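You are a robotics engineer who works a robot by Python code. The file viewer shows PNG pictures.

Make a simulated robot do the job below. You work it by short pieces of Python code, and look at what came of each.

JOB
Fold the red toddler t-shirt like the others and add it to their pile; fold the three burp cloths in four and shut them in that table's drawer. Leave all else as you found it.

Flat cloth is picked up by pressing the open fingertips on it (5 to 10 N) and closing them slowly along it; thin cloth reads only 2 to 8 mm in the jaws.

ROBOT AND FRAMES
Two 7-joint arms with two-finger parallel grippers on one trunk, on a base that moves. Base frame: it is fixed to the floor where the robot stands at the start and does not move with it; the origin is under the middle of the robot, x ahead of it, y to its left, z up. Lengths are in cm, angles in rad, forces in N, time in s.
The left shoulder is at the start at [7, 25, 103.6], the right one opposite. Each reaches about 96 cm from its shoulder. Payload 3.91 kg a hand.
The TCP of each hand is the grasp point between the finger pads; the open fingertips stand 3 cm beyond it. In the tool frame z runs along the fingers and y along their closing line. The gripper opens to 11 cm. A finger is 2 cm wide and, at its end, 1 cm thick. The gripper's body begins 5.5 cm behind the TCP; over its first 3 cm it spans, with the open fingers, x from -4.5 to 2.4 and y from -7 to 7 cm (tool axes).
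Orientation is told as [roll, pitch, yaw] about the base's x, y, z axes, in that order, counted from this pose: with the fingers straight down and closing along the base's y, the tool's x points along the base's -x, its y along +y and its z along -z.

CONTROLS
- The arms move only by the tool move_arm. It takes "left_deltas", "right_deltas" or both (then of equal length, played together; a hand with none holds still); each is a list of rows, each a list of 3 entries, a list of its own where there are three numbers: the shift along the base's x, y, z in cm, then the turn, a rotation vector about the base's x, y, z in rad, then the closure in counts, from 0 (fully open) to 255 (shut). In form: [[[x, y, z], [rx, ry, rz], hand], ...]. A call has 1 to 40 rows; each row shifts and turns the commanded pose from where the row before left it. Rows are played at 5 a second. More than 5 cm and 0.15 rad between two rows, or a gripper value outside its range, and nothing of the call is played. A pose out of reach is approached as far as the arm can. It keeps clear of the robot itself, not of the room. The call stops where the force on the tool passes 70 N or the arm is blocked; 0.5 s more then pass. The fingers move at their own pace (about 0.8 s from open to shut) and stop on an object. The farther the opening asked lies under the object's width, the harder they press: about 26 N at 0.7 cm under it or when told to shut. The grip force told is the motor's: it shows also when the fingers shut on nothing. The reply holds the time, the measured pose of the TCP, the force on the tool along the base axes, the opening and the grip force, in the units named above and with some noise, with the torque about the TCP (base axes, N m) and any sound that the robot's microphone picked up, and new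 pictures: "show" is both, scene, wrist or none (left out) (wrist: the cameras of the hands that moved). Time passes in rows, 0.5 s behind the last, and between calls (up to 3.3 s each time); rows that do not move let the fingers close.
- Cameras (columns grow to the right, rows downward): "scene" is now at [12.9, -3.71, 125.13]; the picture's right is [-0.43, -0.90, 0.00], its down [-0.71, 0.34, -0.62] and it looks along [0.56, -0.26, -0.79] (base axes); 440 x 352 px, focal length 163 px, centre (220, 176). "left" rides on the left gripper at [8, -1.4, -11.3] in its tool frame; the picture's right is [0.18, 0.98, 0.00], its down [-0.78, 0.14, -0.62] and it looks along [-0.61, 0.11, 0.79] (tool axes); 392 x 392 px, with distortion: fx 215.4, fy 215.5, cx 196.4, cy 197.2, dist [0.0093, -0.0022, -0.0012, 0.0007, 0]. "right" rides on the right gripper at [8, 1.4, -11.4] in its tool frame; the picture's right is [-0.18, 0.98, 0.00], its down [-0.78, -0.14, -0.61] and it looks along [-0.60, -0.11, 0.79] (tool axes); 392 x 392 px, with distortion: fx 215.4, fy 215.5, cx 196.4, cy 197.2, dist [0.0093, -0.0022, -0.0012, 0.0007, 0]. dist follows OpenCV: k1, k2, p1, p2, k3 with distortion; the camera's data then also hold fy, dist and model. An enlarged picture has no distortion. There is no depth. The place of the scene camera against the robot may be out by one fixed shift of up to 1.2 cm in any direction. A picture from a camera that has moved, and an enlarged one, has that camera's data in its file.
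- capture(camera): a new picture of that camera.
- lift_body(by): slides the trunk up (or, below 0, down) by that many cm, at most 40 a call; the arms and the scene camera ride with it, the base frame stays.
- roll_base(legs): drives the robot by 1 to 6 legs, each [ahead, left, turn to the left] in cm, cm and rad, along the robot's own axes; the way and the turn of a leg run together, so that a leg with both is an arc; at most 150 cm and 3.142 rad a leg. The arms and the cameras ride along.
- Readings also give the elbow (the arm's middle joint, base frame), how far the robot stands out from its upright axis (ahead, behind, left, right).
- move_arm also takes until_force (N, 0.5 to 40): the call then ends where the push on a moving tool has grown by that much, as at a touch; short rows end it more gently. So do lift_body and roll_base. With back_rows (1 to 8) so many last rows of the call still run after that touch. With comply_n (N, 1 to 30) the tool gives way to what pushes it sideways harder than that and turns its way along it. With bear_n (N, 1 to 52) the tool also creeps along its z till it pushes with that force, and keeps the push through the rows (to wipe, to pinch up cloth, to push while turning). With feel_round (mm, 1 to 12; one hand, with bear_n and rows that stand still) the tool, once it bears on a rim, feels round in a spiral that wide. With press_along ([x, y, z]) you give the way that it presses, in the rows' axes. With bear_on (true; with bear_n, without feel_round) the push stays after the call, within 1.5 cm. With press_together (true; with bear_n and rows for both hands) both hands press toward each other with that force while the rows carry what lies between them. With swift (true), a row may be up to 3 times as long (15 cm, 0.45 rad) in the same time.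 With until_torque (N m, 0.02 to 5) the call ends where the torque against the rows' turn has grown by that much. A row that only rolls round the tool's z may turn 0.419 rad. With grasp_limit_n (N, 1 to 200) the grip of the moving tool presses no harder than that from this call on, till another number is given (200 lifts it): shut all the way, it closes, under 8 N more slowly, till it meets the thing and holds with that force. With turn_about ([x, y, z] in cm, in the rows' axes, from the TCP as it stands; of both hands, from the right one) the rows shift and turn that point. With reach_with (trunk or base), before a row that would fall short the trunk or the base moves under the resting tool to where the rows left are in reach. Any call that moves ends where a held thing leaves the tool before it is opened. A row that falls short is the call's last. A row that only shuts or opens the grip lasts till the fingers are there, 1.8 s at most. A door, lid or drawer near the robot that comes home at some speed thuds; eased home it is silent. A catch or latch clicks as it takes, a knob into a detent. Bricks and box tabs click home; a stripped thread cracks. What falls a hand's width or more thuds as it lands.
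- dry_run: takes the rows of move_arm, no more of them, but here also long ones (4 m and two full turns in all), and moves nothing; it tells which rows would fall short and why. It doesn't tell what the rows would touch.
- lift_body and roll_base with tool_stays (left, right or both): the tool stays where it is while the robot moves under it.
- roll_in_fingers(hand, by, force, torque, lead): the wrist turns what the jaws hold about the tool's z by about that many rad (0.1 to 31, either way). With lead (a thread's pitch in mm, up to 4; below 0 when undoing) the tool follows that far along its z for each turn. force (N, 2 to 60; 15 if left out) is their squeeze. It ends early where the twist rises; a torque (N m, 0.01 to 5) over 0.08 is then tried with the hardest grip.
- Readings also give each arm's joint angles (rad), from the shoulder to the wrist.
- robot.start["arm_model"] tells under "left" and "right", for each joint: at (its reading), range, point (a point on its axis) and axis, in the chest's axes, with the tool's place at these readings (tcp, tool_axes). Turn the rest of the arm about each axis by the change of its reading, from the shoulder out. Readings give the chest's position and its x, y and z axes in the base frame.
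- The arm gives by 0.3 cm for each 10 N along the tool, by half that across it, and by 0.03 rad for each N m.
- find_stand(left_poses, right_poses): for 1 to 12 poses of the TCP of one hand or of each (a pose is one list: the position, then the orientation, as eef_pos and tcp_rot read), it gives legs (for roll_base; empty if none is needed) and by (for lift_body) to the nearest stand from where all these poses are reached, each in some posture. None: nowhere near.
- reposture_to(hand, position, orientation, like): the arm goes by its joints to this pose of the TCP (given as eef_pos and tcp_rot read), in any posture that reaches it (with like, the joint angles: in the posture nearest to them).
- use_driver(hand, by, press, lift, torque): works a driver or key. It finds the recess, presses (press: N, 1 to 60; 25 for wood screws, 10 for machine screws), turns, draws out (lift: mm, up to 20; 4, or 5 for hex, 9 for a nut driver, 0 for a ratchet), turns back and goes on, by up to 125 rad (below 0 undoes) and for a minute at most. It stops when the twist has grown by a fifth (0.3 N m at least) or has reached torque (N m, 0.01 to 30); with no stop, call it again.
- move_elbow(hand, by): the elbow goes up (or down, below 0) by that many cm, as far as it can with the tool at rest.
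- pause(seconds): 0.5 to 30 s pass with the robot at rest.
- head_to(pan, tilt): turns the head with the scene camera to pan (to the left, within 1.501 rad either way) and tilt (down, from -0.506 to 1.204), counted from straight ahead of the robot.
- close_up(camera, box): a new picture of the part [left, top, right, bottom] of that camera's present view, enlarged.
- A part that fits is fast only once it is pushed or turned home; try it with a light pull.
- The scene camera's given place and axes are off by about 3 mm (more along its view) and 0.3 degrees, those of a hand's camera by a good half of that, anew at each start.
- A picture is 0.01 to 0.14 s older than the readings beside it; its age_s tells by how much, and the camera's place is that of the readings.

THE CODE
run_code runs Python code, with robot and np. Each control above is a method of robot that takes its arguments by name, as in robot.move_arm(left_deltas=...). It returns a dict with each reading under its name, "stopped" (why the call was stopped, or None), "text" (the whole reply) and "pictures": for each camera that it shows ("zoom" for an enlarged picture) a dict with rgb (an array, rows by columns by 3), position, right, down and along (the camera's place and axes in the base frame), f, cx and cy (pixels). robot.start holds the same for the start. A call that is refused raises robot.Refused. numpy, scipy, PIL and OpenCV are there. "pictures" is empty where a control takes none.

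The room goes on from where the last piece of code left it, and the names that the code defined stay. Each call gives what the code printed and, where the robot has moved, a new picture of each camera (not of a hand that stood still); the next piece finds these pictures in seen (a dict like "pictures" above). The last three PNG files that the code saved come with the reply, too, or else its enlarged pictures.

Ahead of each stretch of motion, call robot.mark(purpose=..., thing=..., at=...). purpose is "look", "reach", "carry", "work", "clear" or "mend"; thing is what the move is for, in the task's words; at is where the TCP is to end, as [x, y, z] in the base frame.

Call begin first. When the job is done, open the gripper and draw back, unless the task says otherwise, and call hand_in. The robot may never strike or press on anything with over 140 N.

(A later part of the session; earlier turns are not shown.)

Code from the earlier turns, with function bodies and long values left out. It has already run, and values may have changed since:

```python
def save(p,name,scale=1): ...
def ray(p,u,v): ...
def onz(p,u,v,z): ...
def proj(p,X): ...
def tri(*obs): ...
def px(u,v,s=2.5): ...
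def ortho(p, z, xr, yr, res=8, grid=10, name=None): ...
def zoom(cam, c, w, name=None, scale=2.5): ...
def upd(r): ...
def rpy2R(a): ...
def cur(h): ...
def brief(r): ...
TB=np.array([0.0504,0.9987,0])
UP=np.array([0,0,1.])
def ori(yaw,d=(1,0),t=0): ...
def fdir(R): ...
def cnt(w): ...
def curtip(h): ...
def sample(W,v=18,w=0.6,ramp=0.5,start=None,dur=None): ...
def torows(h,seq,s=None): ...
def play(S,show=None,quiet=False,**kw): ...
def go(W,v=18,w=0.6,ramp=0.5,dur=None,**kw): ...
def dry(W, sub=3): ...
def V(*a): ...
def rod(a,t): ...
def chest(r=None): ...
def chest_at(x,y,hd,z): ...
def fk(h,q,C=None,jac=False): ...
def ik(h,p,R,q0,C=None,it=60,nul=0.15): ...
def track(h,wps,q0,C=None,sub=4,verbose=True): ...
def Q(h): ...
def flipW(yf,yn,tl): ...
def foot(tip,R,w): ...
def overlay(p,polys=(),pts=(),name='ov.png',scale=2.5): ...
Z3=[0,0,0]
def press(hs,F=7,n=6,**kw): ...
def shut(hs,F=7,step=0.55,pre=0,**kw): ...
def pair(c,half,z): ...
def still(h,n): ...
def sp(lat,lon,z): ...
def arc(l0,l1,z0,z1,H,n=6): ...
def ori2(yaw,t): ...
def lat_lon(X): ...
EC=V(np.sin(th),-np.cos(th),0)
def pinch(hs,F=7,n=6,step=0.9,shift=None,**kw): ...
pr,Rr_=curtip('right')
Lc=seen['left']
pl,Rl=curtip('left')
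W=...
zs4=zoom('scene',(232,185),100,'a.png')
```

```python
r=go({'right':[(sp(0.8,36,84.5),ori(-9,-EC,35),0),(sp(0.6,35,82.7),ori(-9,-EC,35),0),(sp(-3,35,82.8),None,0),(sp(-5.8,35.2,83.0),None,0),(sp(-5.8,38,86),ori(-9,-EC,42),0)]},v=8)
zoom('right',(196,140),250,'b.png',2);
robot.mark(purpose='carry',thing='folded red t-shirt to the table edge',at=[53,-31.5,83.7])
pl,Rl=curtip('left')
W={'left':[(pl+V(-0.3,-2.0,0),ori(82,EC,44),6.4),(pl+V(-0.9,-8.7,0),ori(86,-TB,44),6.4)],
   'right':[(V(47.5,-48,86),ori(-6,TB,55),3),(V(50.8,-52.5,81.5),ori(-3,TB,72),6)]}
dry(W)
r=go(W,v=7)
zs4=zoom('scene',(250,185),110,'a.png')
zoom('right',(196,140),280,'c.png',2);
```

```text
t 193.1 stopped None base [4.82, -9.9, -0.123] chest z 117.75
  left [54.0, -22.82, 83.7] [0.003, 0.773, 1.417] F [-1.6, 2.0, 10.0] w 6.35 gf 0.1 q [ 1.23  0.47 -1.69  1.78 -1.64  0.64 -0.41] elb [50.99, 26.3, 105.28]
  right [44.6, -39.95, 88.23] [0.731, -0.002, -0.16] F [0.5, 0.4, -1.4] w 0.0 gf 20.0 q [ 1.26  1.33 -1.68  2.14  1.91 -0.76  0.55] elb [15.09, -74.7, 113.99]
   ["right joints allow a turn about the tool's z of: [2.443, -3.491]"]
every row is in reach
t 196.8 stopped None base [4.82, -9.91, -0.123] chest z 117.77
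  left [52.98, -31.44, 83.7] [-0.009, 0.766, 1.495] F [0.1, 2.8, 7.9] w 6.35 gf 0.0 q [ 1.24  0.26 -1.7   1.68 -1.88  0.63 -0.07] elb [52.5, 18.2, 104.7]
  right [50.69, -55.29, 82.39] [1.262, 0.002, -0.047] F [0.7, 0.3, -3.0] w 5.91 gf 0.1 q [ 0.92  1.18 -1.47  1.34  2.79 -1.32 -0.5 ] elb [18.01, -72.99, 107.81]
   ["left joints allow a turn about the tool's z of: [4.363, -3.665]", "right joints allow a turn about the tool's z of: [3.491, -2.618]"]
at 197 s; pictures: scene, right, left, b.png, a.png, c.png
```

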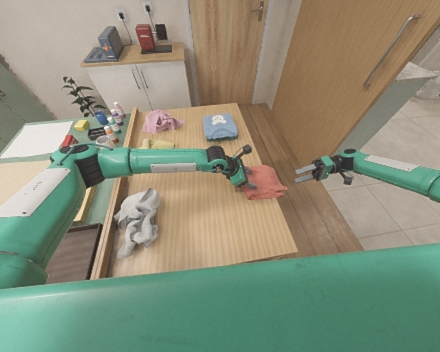

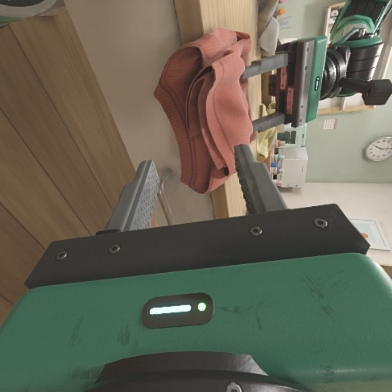

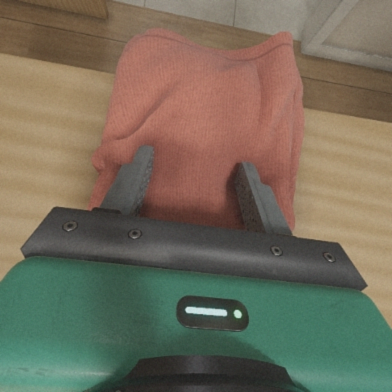

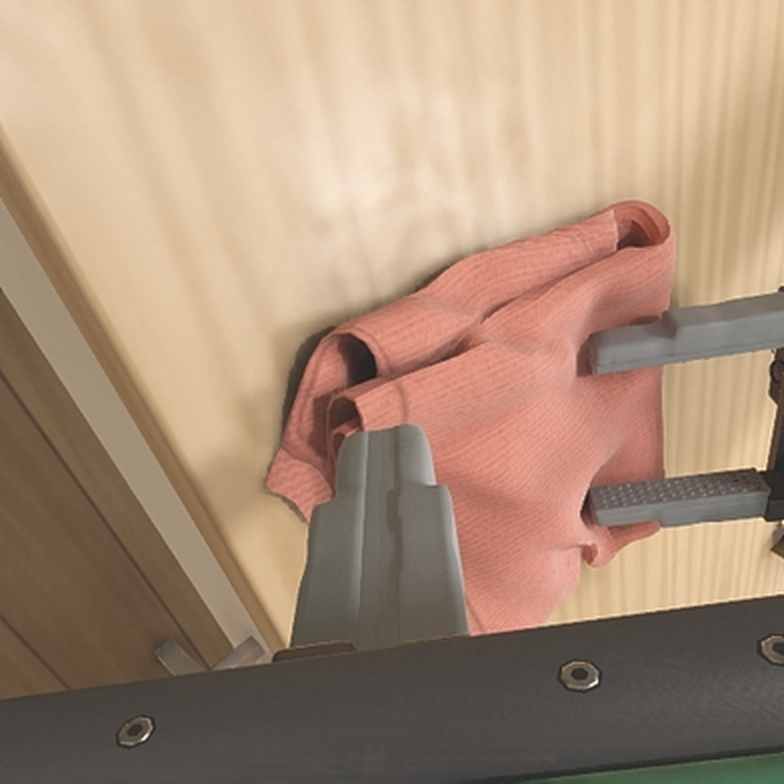

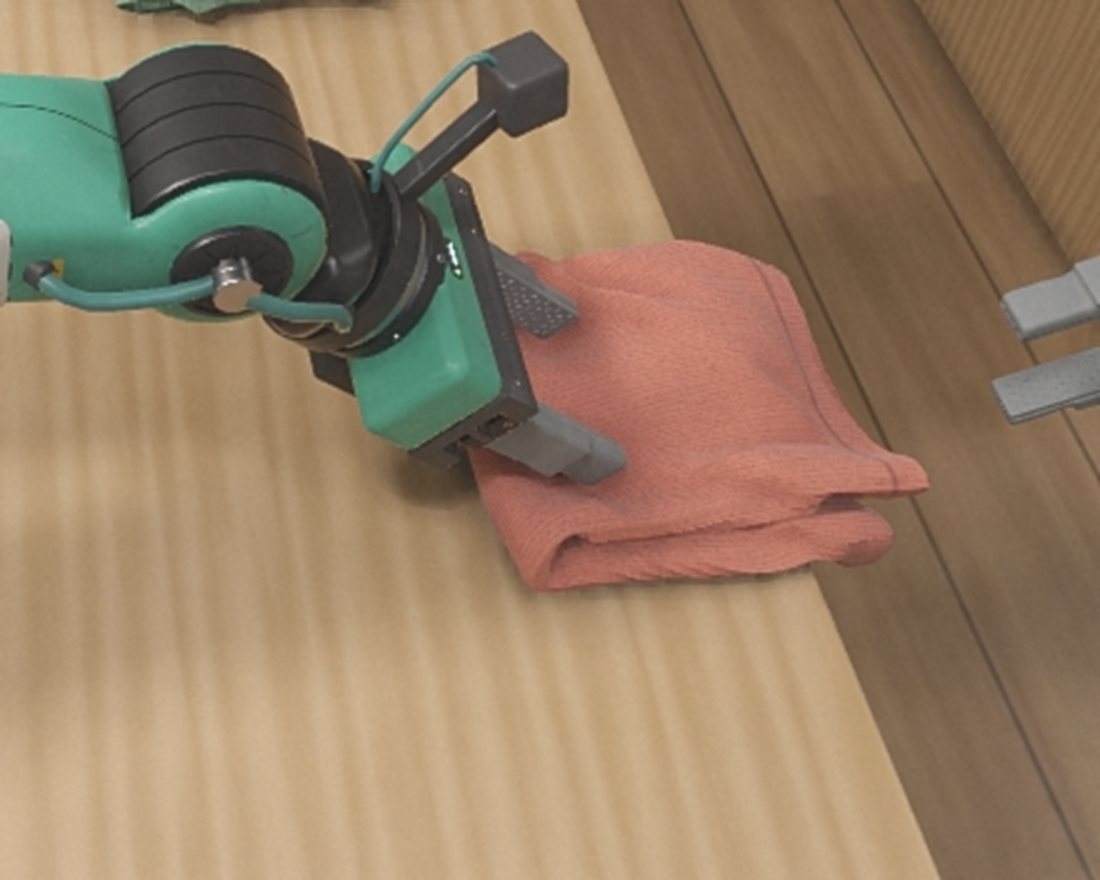

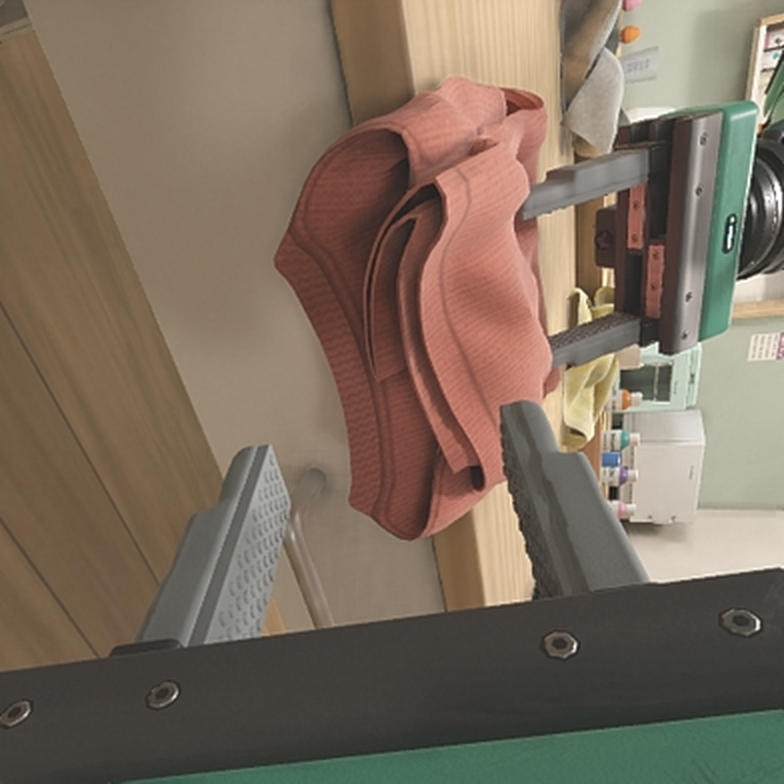

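```python
zc=zoom('right',(196,140),280)
def onx(p,u,v,x):
    o,d=ray(p,u,v); return o+d*(x-o[0])/d[0]
def ony(p,u,v,y):
    o,d=ray(p,u,v); return o+d*(y-o[1])/d[1]
print('edge',onz(zc,*px(412,88,2),80),onz(zc,*px(489,608,2),80),onz(zc,*px(400,5,2),80))
print('edge underside',ony(zc,*px(352,118,2),-41),ony(zc,*px(444,610,2),-41.8))
for x in (50,51,52): print('collar mid',onx(zc,*px(338,375,2),x),'hem mid',onx(zc,*px(430,365,2),x))
print('collar tips',onx(zc,*px(276,262,2),46),onx(zc,*px(350,503,2),56))
print('hem corner',tri((zc,*px(437,182,2)),(zs4,*px(928,487)),(seen['left'],289,33)))
print([onz(seen['left'],*uv,80) for uv in[(5,58),(110,73),(305,107),(385,121)]])
```

```text
edge [ 43.76 -40.97  80.  ] [ 69.71 -40.36  80.  ] [ 41.66 -40.99  80.  ]
edge underside [ 44.21 -41.    77.7 ] [ 68.64 -41.8   77.65]
collar mid [ 50.   -48.89  78.63] hem mid [ 50.   -48.54  81.59]
collar mid [ 51.   -46.78  77.52] hem mid [ 51.   -46.39  80.86]
collar mid [ 52.   -44.66  76.42] hem mid [ 52.   -44.23  80.13]
collar tips [ 46.   -50.77  78.76] [ 56.   -47.78  77.05]
hem corner (array([ 45.44, -46.14,  81.57]), [0.37, 0.47, 0.48])
[array([ 68.15, -40.94,  80.  ]), array([ 60.27, -40.89,  80.  ]), array([ 43.16, -40.09,  80.  ]), array([ 35.16, -39.66,  80.  ])]
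at 197 s; pictures: 207_zoom.png
```

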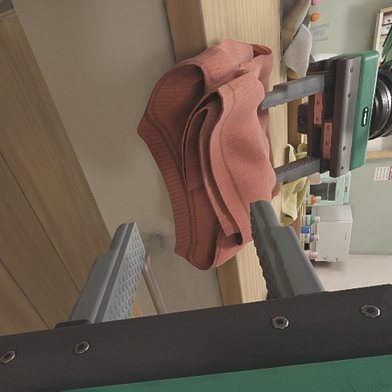

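```python
robot.mark(purpose='reach',thing='open end of the folded red t-shirt',at=[51,-45.2,81.3])
Rg=ori(-3,TB,80)
W={'right':[(V(50.9,-49,79.2),Rg,8.6),(V(51.2,-42.4,79.2),Rg,8.6)]}
dry(W)
r=go(W,v=8,until_force=8)
zoom('right',(196,140),280,'c.png',2);
```

```text
every row is in reach
t 202.1 stopped None base [4.82, -9.91, -0.123] chest z 117.79
  left [52.99, -31.43, 83.7] [-0.009, 0.768, 1.495] F [-0.3, 2.5, 7.9] w 6.35 gf 0.1 q [ 1.24  0.26 -1.7   1.68 -1.88  0.63 -0.08] elb [52.5, 18.2, 104.7]
  right [51.03, -45.36, 79.71] [1.389, 0.004, -0.051] F [1.7, 0.3, -3.7] w 8.51 gf 0.0 q [ 0.46  1.   -0.88  1.44  2.57 -1.26 -0.34] elb [16.11, -69.19, 97.7]
   ["right joints allow a turn about the tool's z of: [3.491, -2.967]"]
at 202 s; pictures: scene, right, c.png
```

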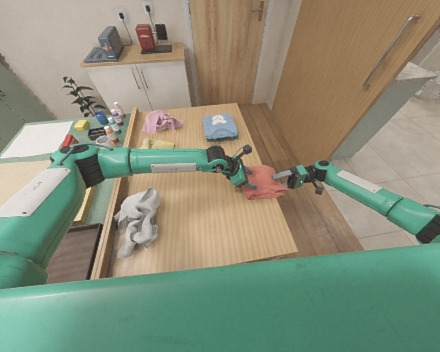

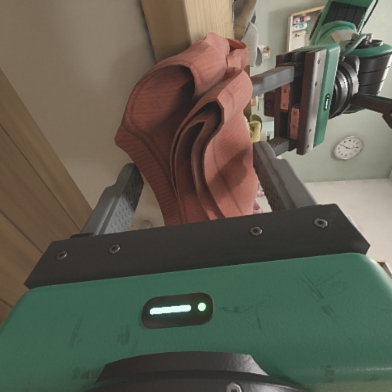

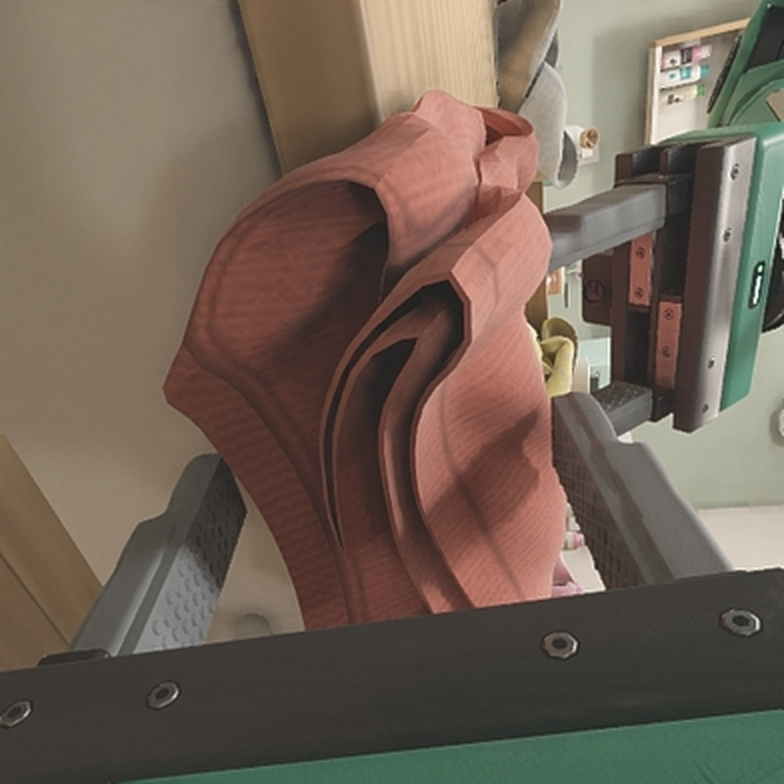

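```python
p,R=curtip('right')
r=go({'right':[(p+V(0,0,1.5),R,1.5),(None,None,0)]},dur=1.6,ramp=0.2,quiet=True)
r=upd(robot.move_arm(right_deltas=[[Z3,Z3,255]]*2)); brief(r)
zoom('right',(196,140),280,'c.png',2);
```

```text
t 210.0 stopped None base [4.82, -9.9, -0.123] chest z 117.79
  left [52.99, -31.44, 83.7] [-0.009, 0.768, 1.495] F [-0.2, 2.4, 8.2] w 6.35 gf 0.0 q [ 1.24  0.26 -1.7   1.68 -1.88  0.63 -0.08] elb [52.5, 18.2, 104.7]
  right [51.05, -45.44, 81.24] [1.396, 0.002, -0.05] F [1.2, 0.7, -1.8] w 0.85 gf 10.4 q [ 0.46  1.02 -0.86  1.46  2.57 -1.26 -0.31] elb [15.9, -69.6, 98.31]
   ["right joints allow a turn about the tool's z of: [3.491, -2.967]"]
at 210 s; pictures: scene, right, c.png
```

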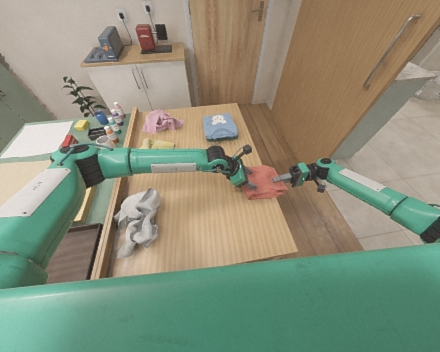

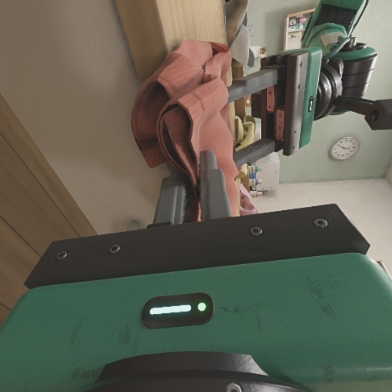

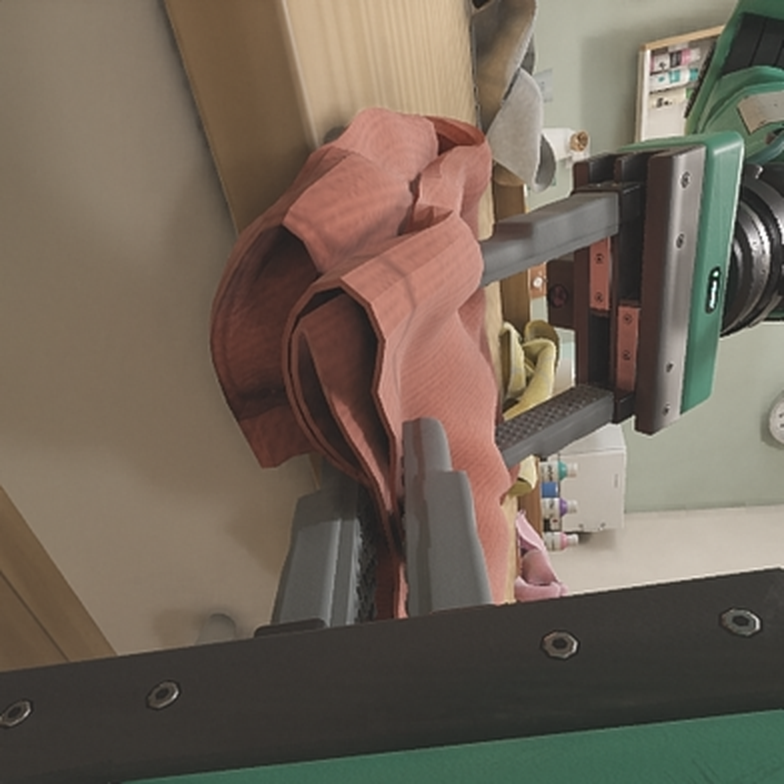

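```python
zoom('right',(180,165),110,'a.png',2.5);
zs4=zoom('scene',(268,182),70,'b.png',2)
zoom('left',(205,70),220,'c.png',2);
```

```text
at 210 s; pictures: a.png, b.png, c.png
```

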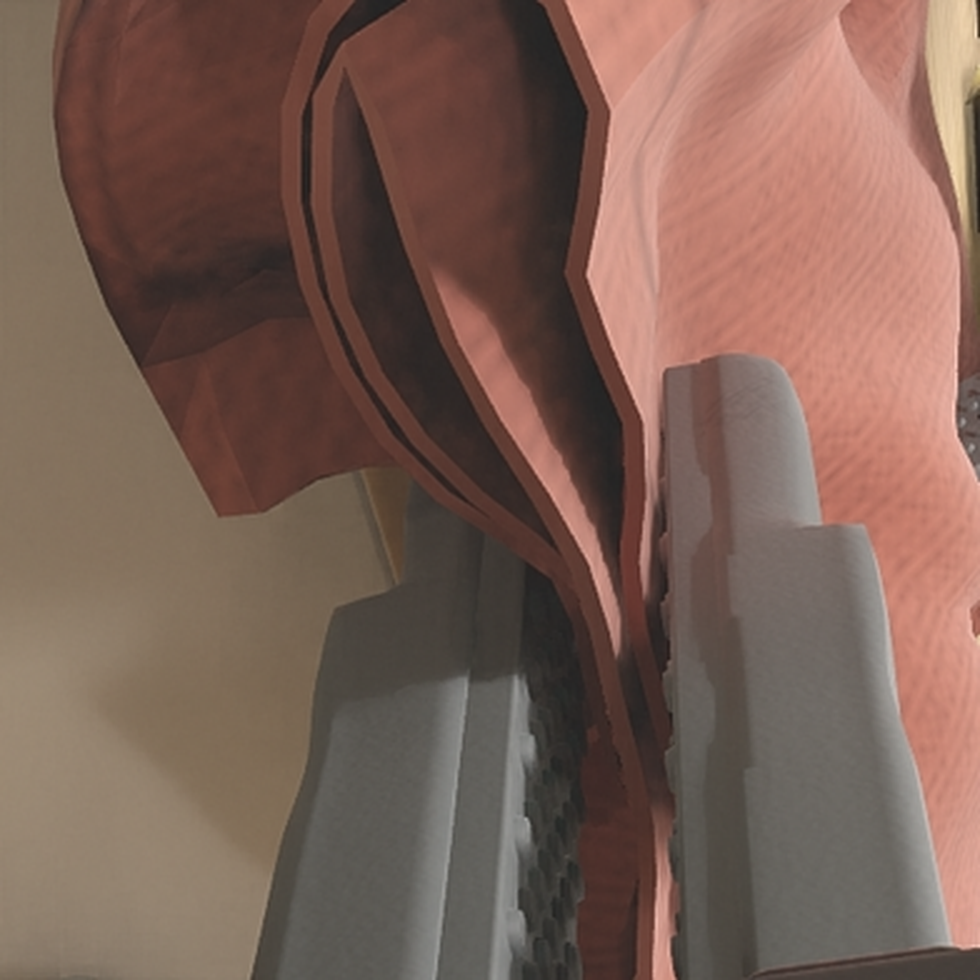

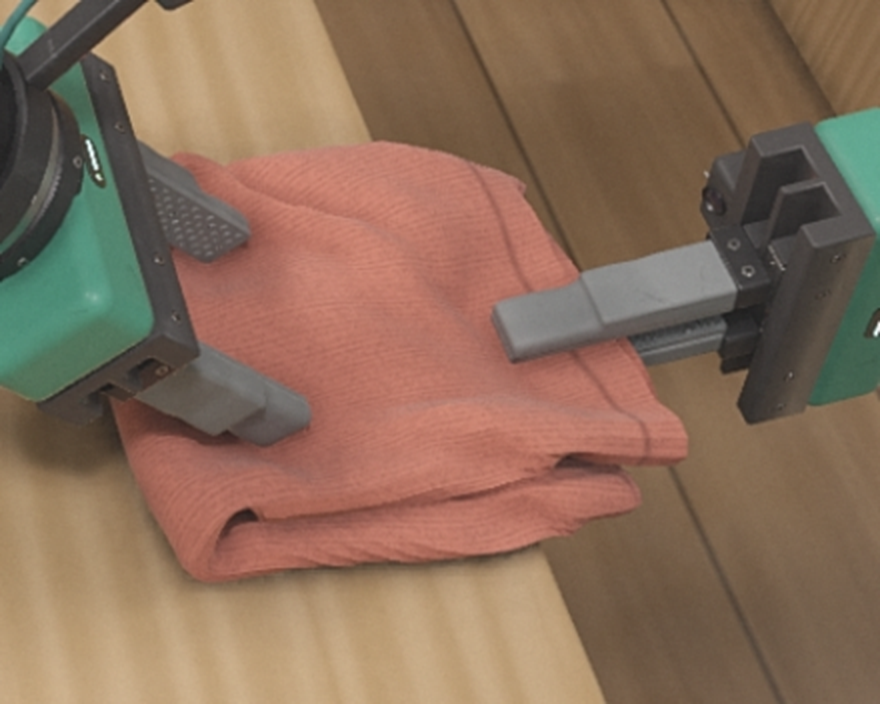

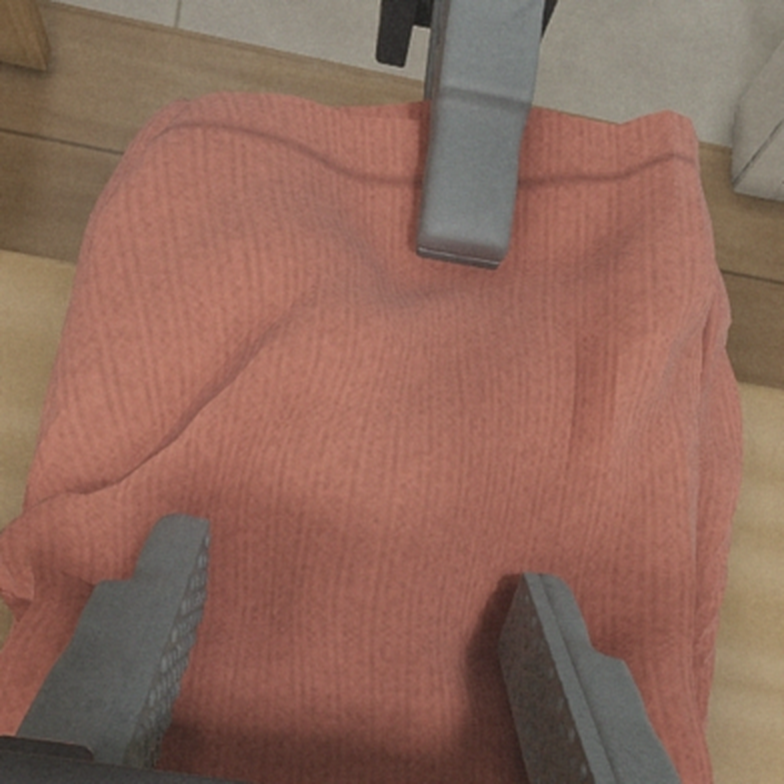

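```python
robot.mark(purpose='mend',thing='take the collar flat between the fingers',at=[51,-46,80])
p,R=curtip('right')
r=go({'right':[(p+V(0,-0.2,0),R,3.0),(p+V(0,-2.6,-0.2),ori(-3,TB,88),4.0)]},v=5)
zoom('right',(190,150),200,'a.png',2.5);
```

```text
t 212.1 stopped None base [4.82, -9.9, -0.123] chest z 117.7
  left [52.99, -31.44, 83.7] [-0.009, 0.768, 1.495] F [-0.2, 2.8, 8.5] w 6.35 gf 0.1 q [ 1.24  0.26 -1.7   1.68 -1.88  0.63 -0.07] elb [52.51, 18.21, 104.6]
  right [51.04, -48.01, 80.57] [1.532, 0.002, -0.051] F [1.6, 0.0, -4.2] w 3.96 gf 0.0 q [ 0.36  0.93 -0.69  1.33  2.59 -1.44 -0.34] elb [15.29, -67.59, 94.91]
   ["right joints allow a turn about the tool's z of: [3.491, -2.967]"]
at 212 s; pictures: scene, right, a.png
```

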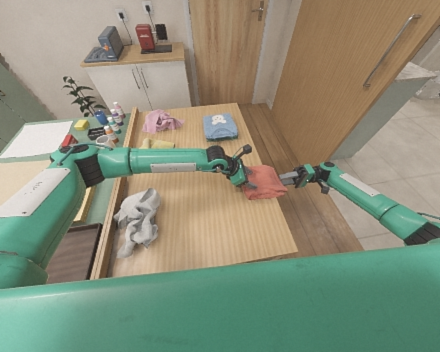

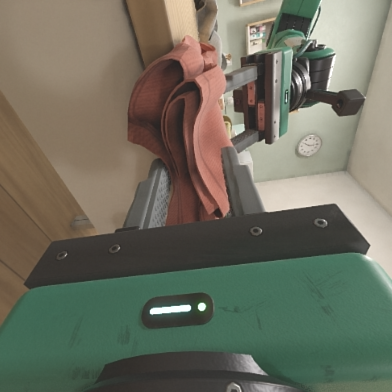

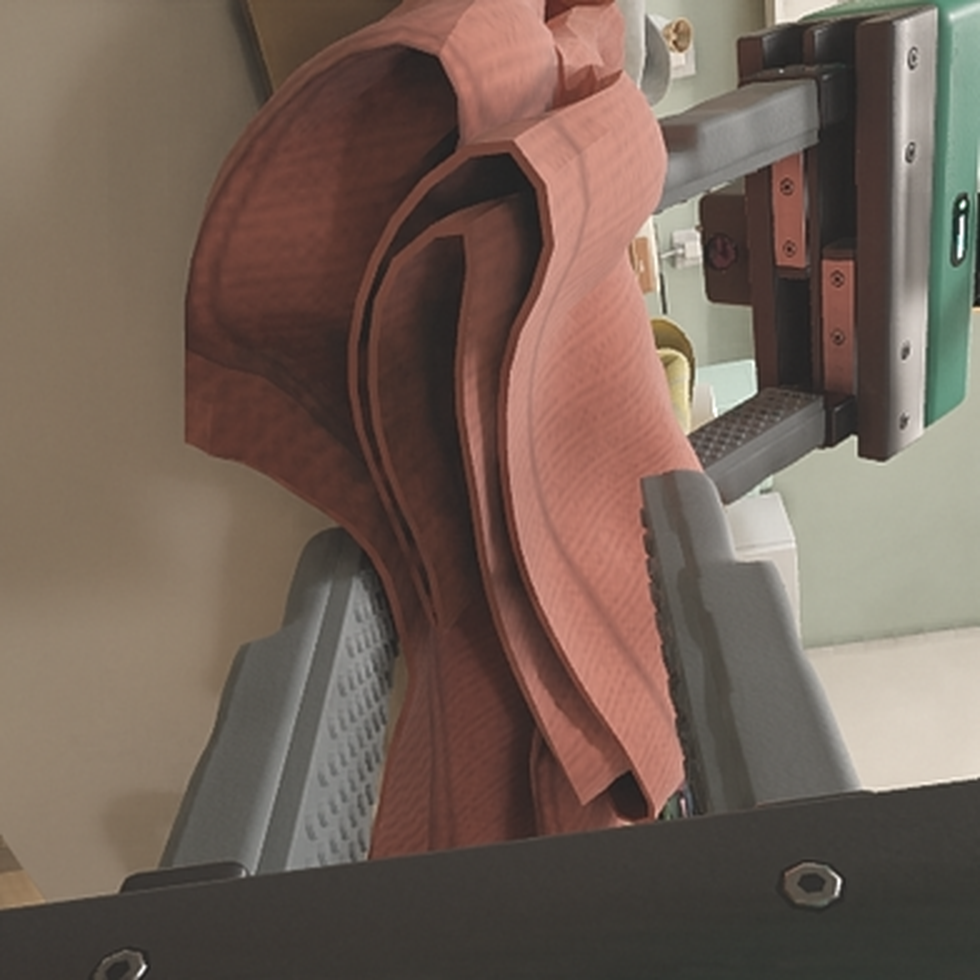

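```python
Rg=ori(-3,TB,95); Yt=Rg.apply([0,1,0])
def low(y,zz,w): return (V(51.1,y,zz)+w/2*Yt,Rg,w)
r=go({'right':[low(-45.5,75.0,8.6),low(-41.5,75.2,8.4)]},v=6,until_force=8)
zoom('right',(190,150),200,'a.png',2);
```

```text
t 215.0 stopped None base [4.82, -9.9, -0.123] chest z 117.75
  left [52.99, -31.44, 83.7] [-0.009, 0.768, 1.495] F [-0.5, 2.2, 8.3] w 6.35 gf 0.0 q [ 1.24  0.26 -1.7   1.68 -1.88  0.63 -0.08] elb [52.51, 18.21, 104.6]
  right [50.92, -44.91, 79.07] [1.655, 0.003, -0.05] F [1.7, -0.3, -4.8] w 8.51 gf 0.1 q [ 0.27  0.78 -0.54  1.3   2.54 -1.5  -0.32] elb [14.9, -63.79, 90.29]
   ["right joints allow a turn about the tool's z of: [3.491, -2.967]"]
at 215 s; pictures: scene, right, a.png
```

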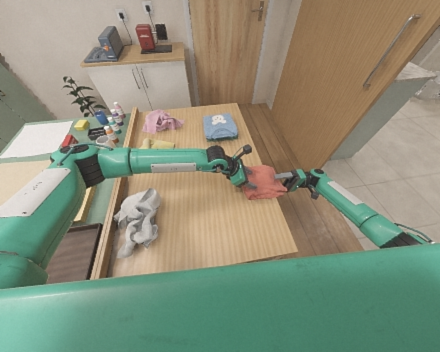

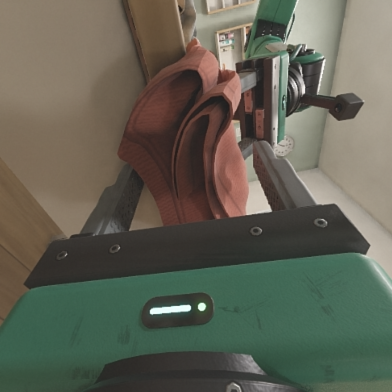

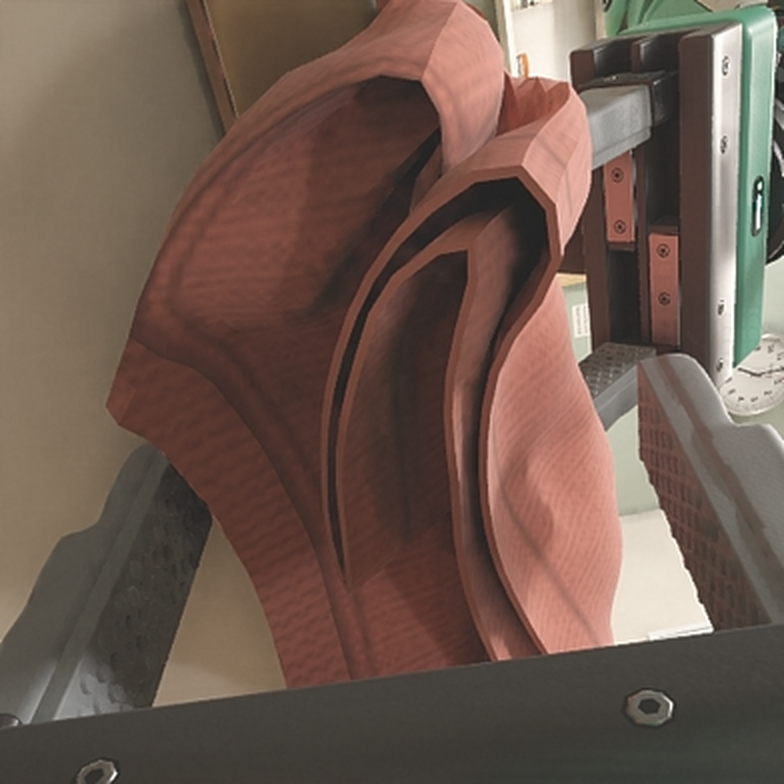

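```python
zc=zoom('right',(190,150),200)
print([onx(zc,*px(*uv,2),51.1) for uv in[(215,515),(250,575),(275,640)]])
r=go({'right':[low(-41.9,76.6,7.0),low(-43.0,78.2,5.2),low(-43.7,79.8,3.2)]},v=4)
zoom('right',(190,150),200,'a.png',2);
```

```text
[array([ 51.1 , -42.73,  75.34]), array([ 51.1 , -44.73,  76.14]), array([ 51.1 , -46.44,  76.64])]
t 216.7 stopped None base [4.82, -9.9, -0.123] chest z 117.75
  left [52.99, -31.44, 83.7] [-0.009, 0.768, 1.495] F [-0.2, 2.5, 8.4] w 6.35 gf 0.0 q [ 1.24  0.26 -1.7   1.68 -1.88  0.63 -0.07] elb [52.51, 18.21, 104.6]
  right [50.95, -46.82, 81.16] [1.665, 0.005, -0.052] F [1.6, 0.1, -4.7] w 3.2 gf 0.1 q [ 0.27  0.82 -0.52  1.31  2.57 -1.53 -0.29] elb [14.61, -64.79, 91.2]
   ["right joints allow a turn about the tool's z of: [3.491, -2.967]"]
at 217 s; pictures: scene, right, a.png
```

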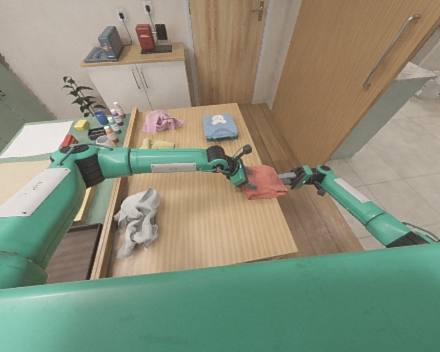

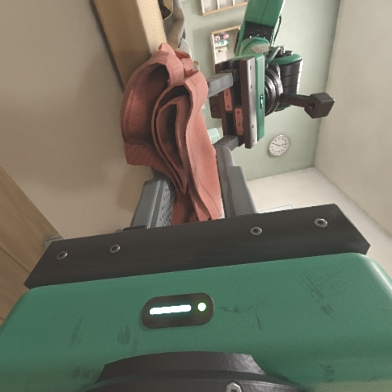

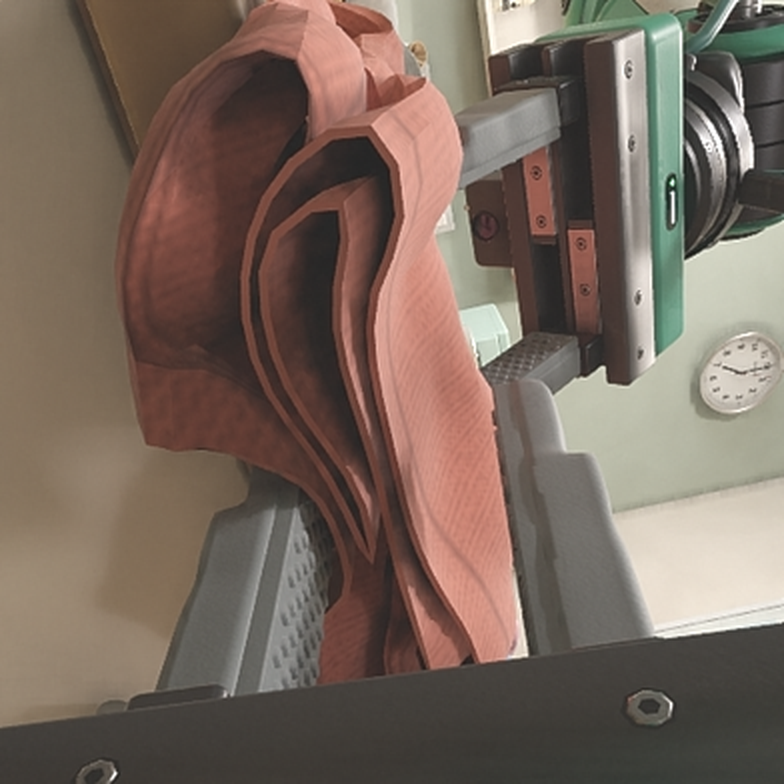

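```python
p,R=curtip('right')
r=go({'right':[(p+V(0,0,-0.2),R,0)]},dur=0.8,ramp=0.2,quiet=True)
brief(r)
zoom('right',(190,150),200,'a.png',2);
PC=V(88.3,-27.0,0); PA=V(0.9987,-0.045,0)
T1=[(V(51.2,-41.5,88),ori(-3,TB,70),0),(V(52,-35,100),ori(-3,TB,30),0),(V(60,-30,105),ori(35,(1,1),10),0),(V(85,-27,105),ori(87,PA,25),0),(V(92,-27.2,102),ori(87,PA,35),0),(V(86,-27,94),ori(87,PA,48),0),(V(81.5,-26.8,86.5),ori(87,PA,58),0)]
dry({'right':T1});
```

```text
t 218.7 stopped None base [4.82, -9.9, -0.123] chest z 117.75
  left [52.99, -31.44, 83.7] [-0.009, 0.768, 1.495] F [-0.7, 2.6, 8.4] w 6.35 gf 0.1 q [ 1.24  0.26 -1.7   1.68 -1.88  0.63 -0.07] elb [52.51, 18.21, 104.6]
  right [51.02, -46.82, 80.96] [1.667, 0.002, -0.051] F [1.9, 0.0, -4.7] w 0.48 gf 19.0 q [ 0.27  0.81 -0.52  1.3   2.56 -1.53 -0.3 ] elb [14.71, -64.6, 91.09]
   ["right joints allow a turn about the tool's z of: [3.491, -2.967]"]
right hand would fall short: row 21 (row 21: the arm would meet the other arm; short by 2.1 cm and 0.035 rad; the last pose is in reach with the trunk moved by -5.0 cm; with reach_with the robot looks for a place from which the rows are in reach)
at 219 s; pictures: scene, right, a.png
```

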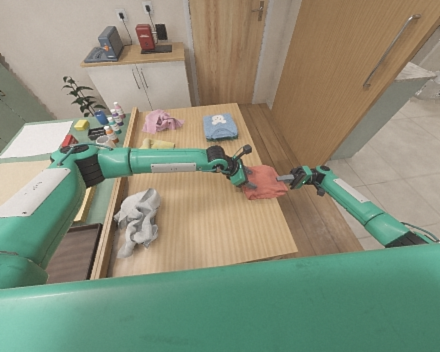

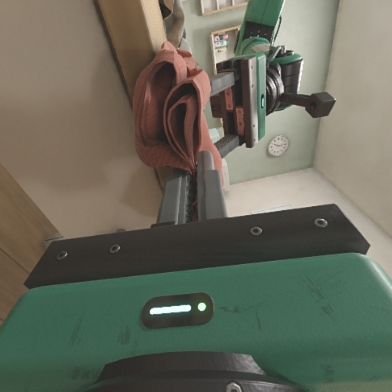

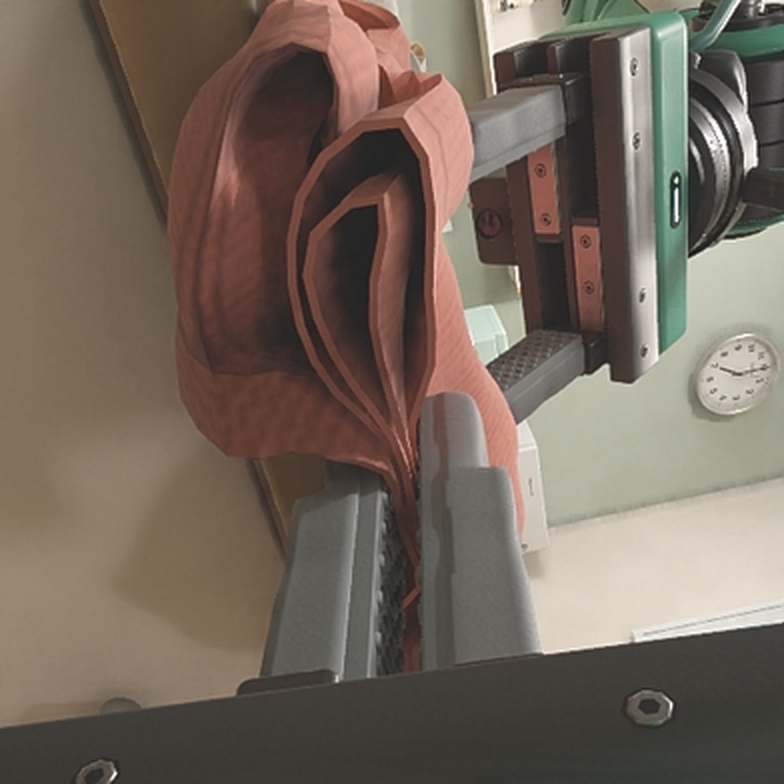

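```python
robot.mark(purpose='clear',thing='folded red t-shirt',at=[52,-20,92])
pl,Rl=curtip('left')
r=go({'left':[(pl+V(0,2,3),Rl,6.4),(V(52,-18,92),ori(80,-TB,25),5)]},v=14,quiet=True)
robot.mark(purpose='carry',thing='folded red t-shirt to the pile',at=[88,-27,108])
W={'right':[(V(51.2,-42.5,88),ori(-3,TB,68),0),(V(51.5,-37.5,95),ori(-3,TB,40),0),(V(53,-33,101),ori(5,TB,12),0),(V(68,-29.5,105),ori(50,PA,8),0),(V(88,-27,105.5),ori(87,PA,22),0)],
   'left':[(V(50,-9,96),ori(70,-TB,15),4),(V(48,0,98),ori(60),4),(V(46,6,98),ori(50),4),(V(45,8,98),ori(45),4),(V(44,9,98),ori(45),4)]}
dry(W,sub=3)
r=go(W,v=13,w=0.55)
zs4=zoom('scene',(222,115),110,'a.png')
```

```text
every row is in reach
t 228.4 stopped None base [4.82, -9.9, -0.123] chest z 117.74
  left [44.04, 8.99, 100.97] [0.0, 0.0, 0.793] F [0.3, 0.3, 0.4] w 3.98 gf 0.0 q [ 1.83  1.07 -1.76  2.47 -1.47  1.49 -0.84] elb [39.2, 45.7, 122.79]
  right [86.89, -26.77, 108.33] [-0.387, -0.003, 1.522] F [0.7, -0.4, -0.9] w 0.48 gf 19.4 q [ 1.6   0.17 -1.34  0.88  1.22 -1.44 -0.95] elb [47.71, -44.89, 119.28]
   ["left joints allow a turn about the tool's z of: [2.094, -3.84]", "right joints allow a turn about the tool's z of: [4.538, -1.92]"]
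at 229 s; pictures: scene, right, left, a.png
```

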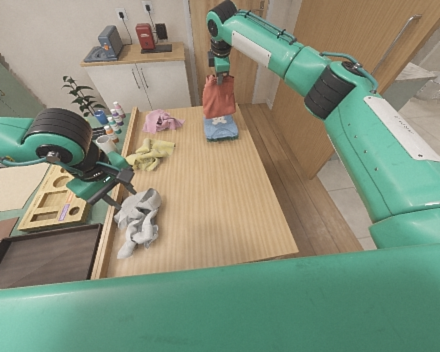

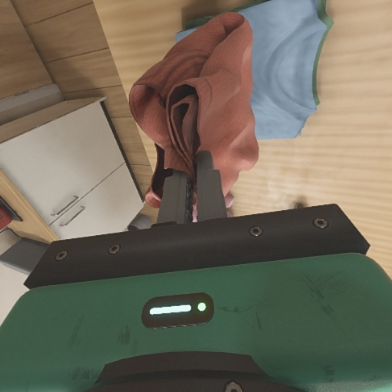

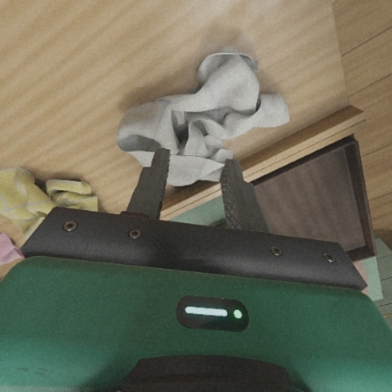

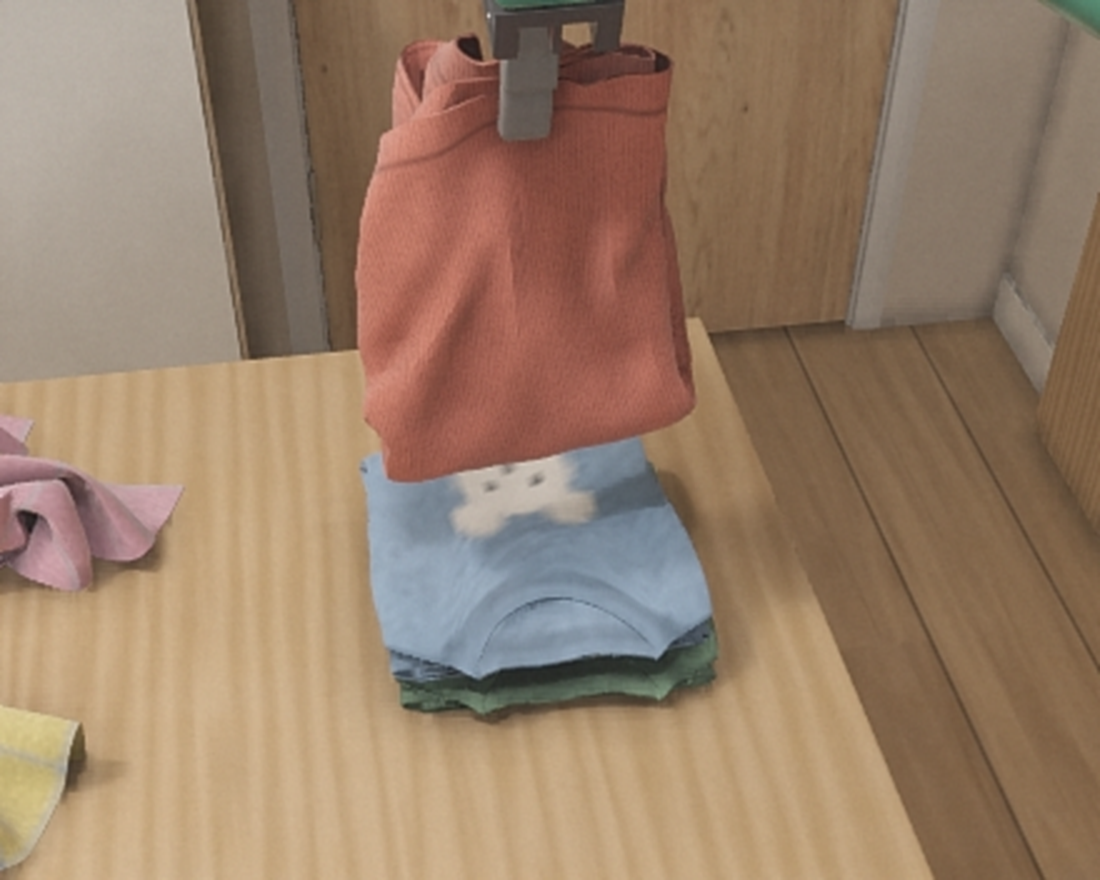

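```python
Rc=seen['right']
print(tri((zs4,*px(690,408)),(Rc,238,15)))
for x in (88,90,92): print(onx(zs4,*px(388,478),x),onx(zs4,*px(690,410),x))
print('pile',[onz(zs4,*px(*uv),84.3) for uv in[(360,463),(385,650),(712,615),(477,678),(660,658)]])
print('pile R',[onz(Rc,*uv,84.3) for uv in[(296,138),(303,122),(318,102),(318,12),(177,38)]])
```

```text
(array([ 87.16, -35.13,  91.81]), [0.28, 0.28])
[ 88.   -20.31  89.45] [ 88.   -35.72  91.03]
[ 90.   -20.55  88.03] [ 90.   -36.4   89.66]
[ 92.   -20.79  86.61] [ 92.   -37.08  88.28]
pile [array([ 96.93, -19.9 ,  84.3 ]), array([ 81.48, -18.69,  84.3 ]), array([ 80.51, -35.33,  84.3 ]), array([ 78.49, -22.75,  84.3 ]), array([ 77.96, -31.9 ,  84.3 ])]
pile R [array([ 81.87, -18.65,  84.3 ]), array([ 81.07, -21.06,  84.3 ]), array([ 79.44, -23.63,  84.3 ]), array([ 80.39, -33.2 ,  84.3 ]), array([ 97.85, -34.51,  84.3 ])]
at 229 s; pictures: none, as the robot has not moved
```

```python
T2=[(V(95.3,-27.4,101.8),ori(87,PA,33),0),(V(94.3,-27.35,99.6),ori(87,PA,36),0),(V(90.5,-27.2,97.8),ori(87,PA,42),0),(V(86.3,-27.0,94.6),ori(87,PA,50),0),(V(83,-26.9,90.3),ori(87,PA,57),0),(V(81.6,-26.85,86.6),ori(87,PA,62),0)]
dry({'right':T2})
robot.mark(purpose='carry',thing='folded red t-shirt onto the pile',at=[79,-26.7,88])
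r=go({'right':T2},v=8)
zs4=zoom('scene',(222,125),80,'a.png')
zoom('right',(196,130),260,'b.png',2);
```

```text
every row is in reach
t 237.6 stopped None base [4.82, -9.91, -0.123] chest z 117.64
  left [44.02, 8.98, 100.99] [-0.002, 0.0, 0.793] F [0.2, 0.2, 0.4] w 3.98 gf 0.0 q [ 1.83  1.07 -1.76  2.47 -1.47  1.5  -0.84] elb [39.2, 45.71, 122.7]
  right [78.84, -26.96, 88.06] [-1.084, -0.005, 1.52] F [3.0, -1.1, -1.9] w 0.46 gf 19.0 q [ 1.18  0.47 -1.55  1.57  0.12 -1.03 -0.1 ] elb [40.39, -55.7, 103.7]
   ["right joints allow a turn about the tool's z of: [3.665, -3.84]"]
at 238 s; pictures: scene, right, a.png, b.png
```

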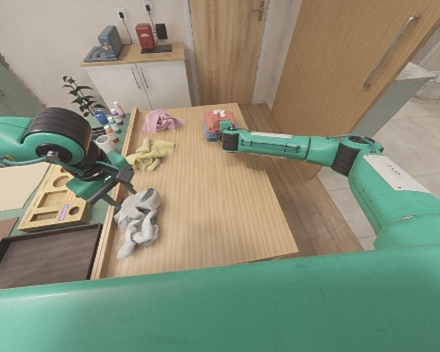

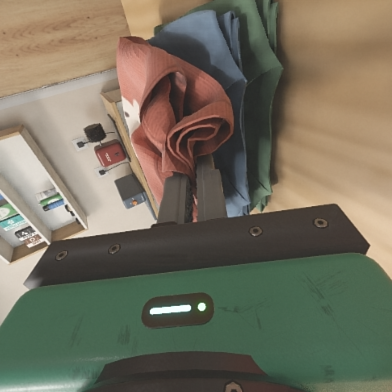

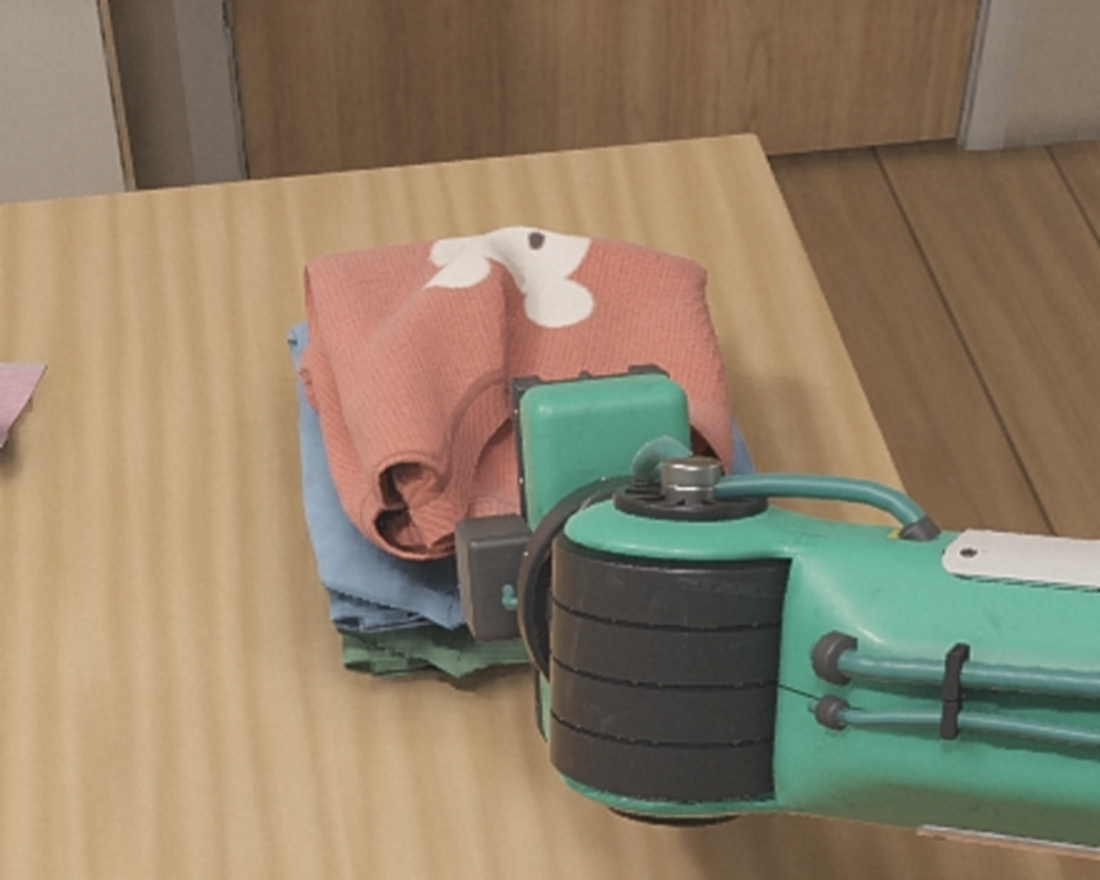

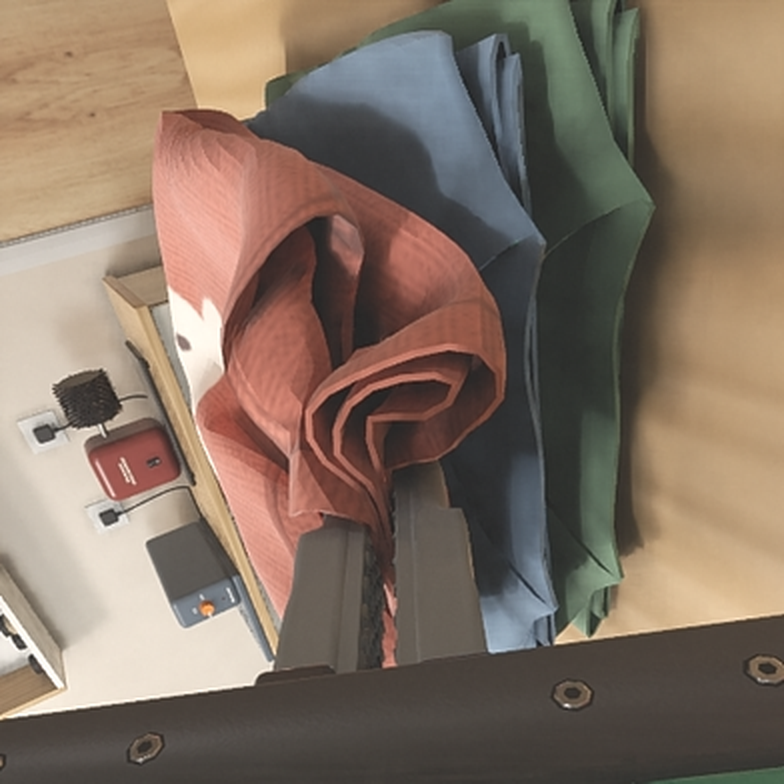

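```python
robot.mark(purpose='clear',thing='red t-shirt on the pile',at=[72,-33,95])
p,R=curtip('right'); Yt=R.apply([0,1,0]); print(Yt)
upv=Yt if Yt[2]>0 else -Yt
r=go({'right':[(p+0.7*upv+V(-0.3,0,-0.3),R,2.2),(p+0.7*upv+V(-4,0,0),R,2.2),(V(75,-34,95),ori(87,PA,25),3)]},v=8)
zs4=zoom('scene',(222,122),60,'a.png')
zb=zoom('right',(150,130),260,'b.png',2);
```

```text
[-0.47  0.03 -0.88]
t 241.0 stopped None base [4.82, -9.91, -0.123] chest z 117.63
  left [44.02, 8.96, 101.0] [-0.002, 0.0, 0.793] F [0.0, 0.6, 0.4] w 3.98 gf 0.0 q [ 1.83  1.07 -1.76  2.47 -1.47  1.5  -0.84] elb [39.2, 45.71, 122.7]
  right [73.74, -33.97, 97.74] [-0.44, -0.005, 1.52] F [0.7, -0.4, -0.4] w 2.83 gf 0.0 q [ 1.44  0.61 -1.45  1.6   1.11 -1.35 -0.62] elb [39.81, -60.48, 113.6]
   ["right joints allow a turn about the tool's z of: [4.712, -2.443]"]
at 241 s; pictures: scene, right, a.png, b.png
```

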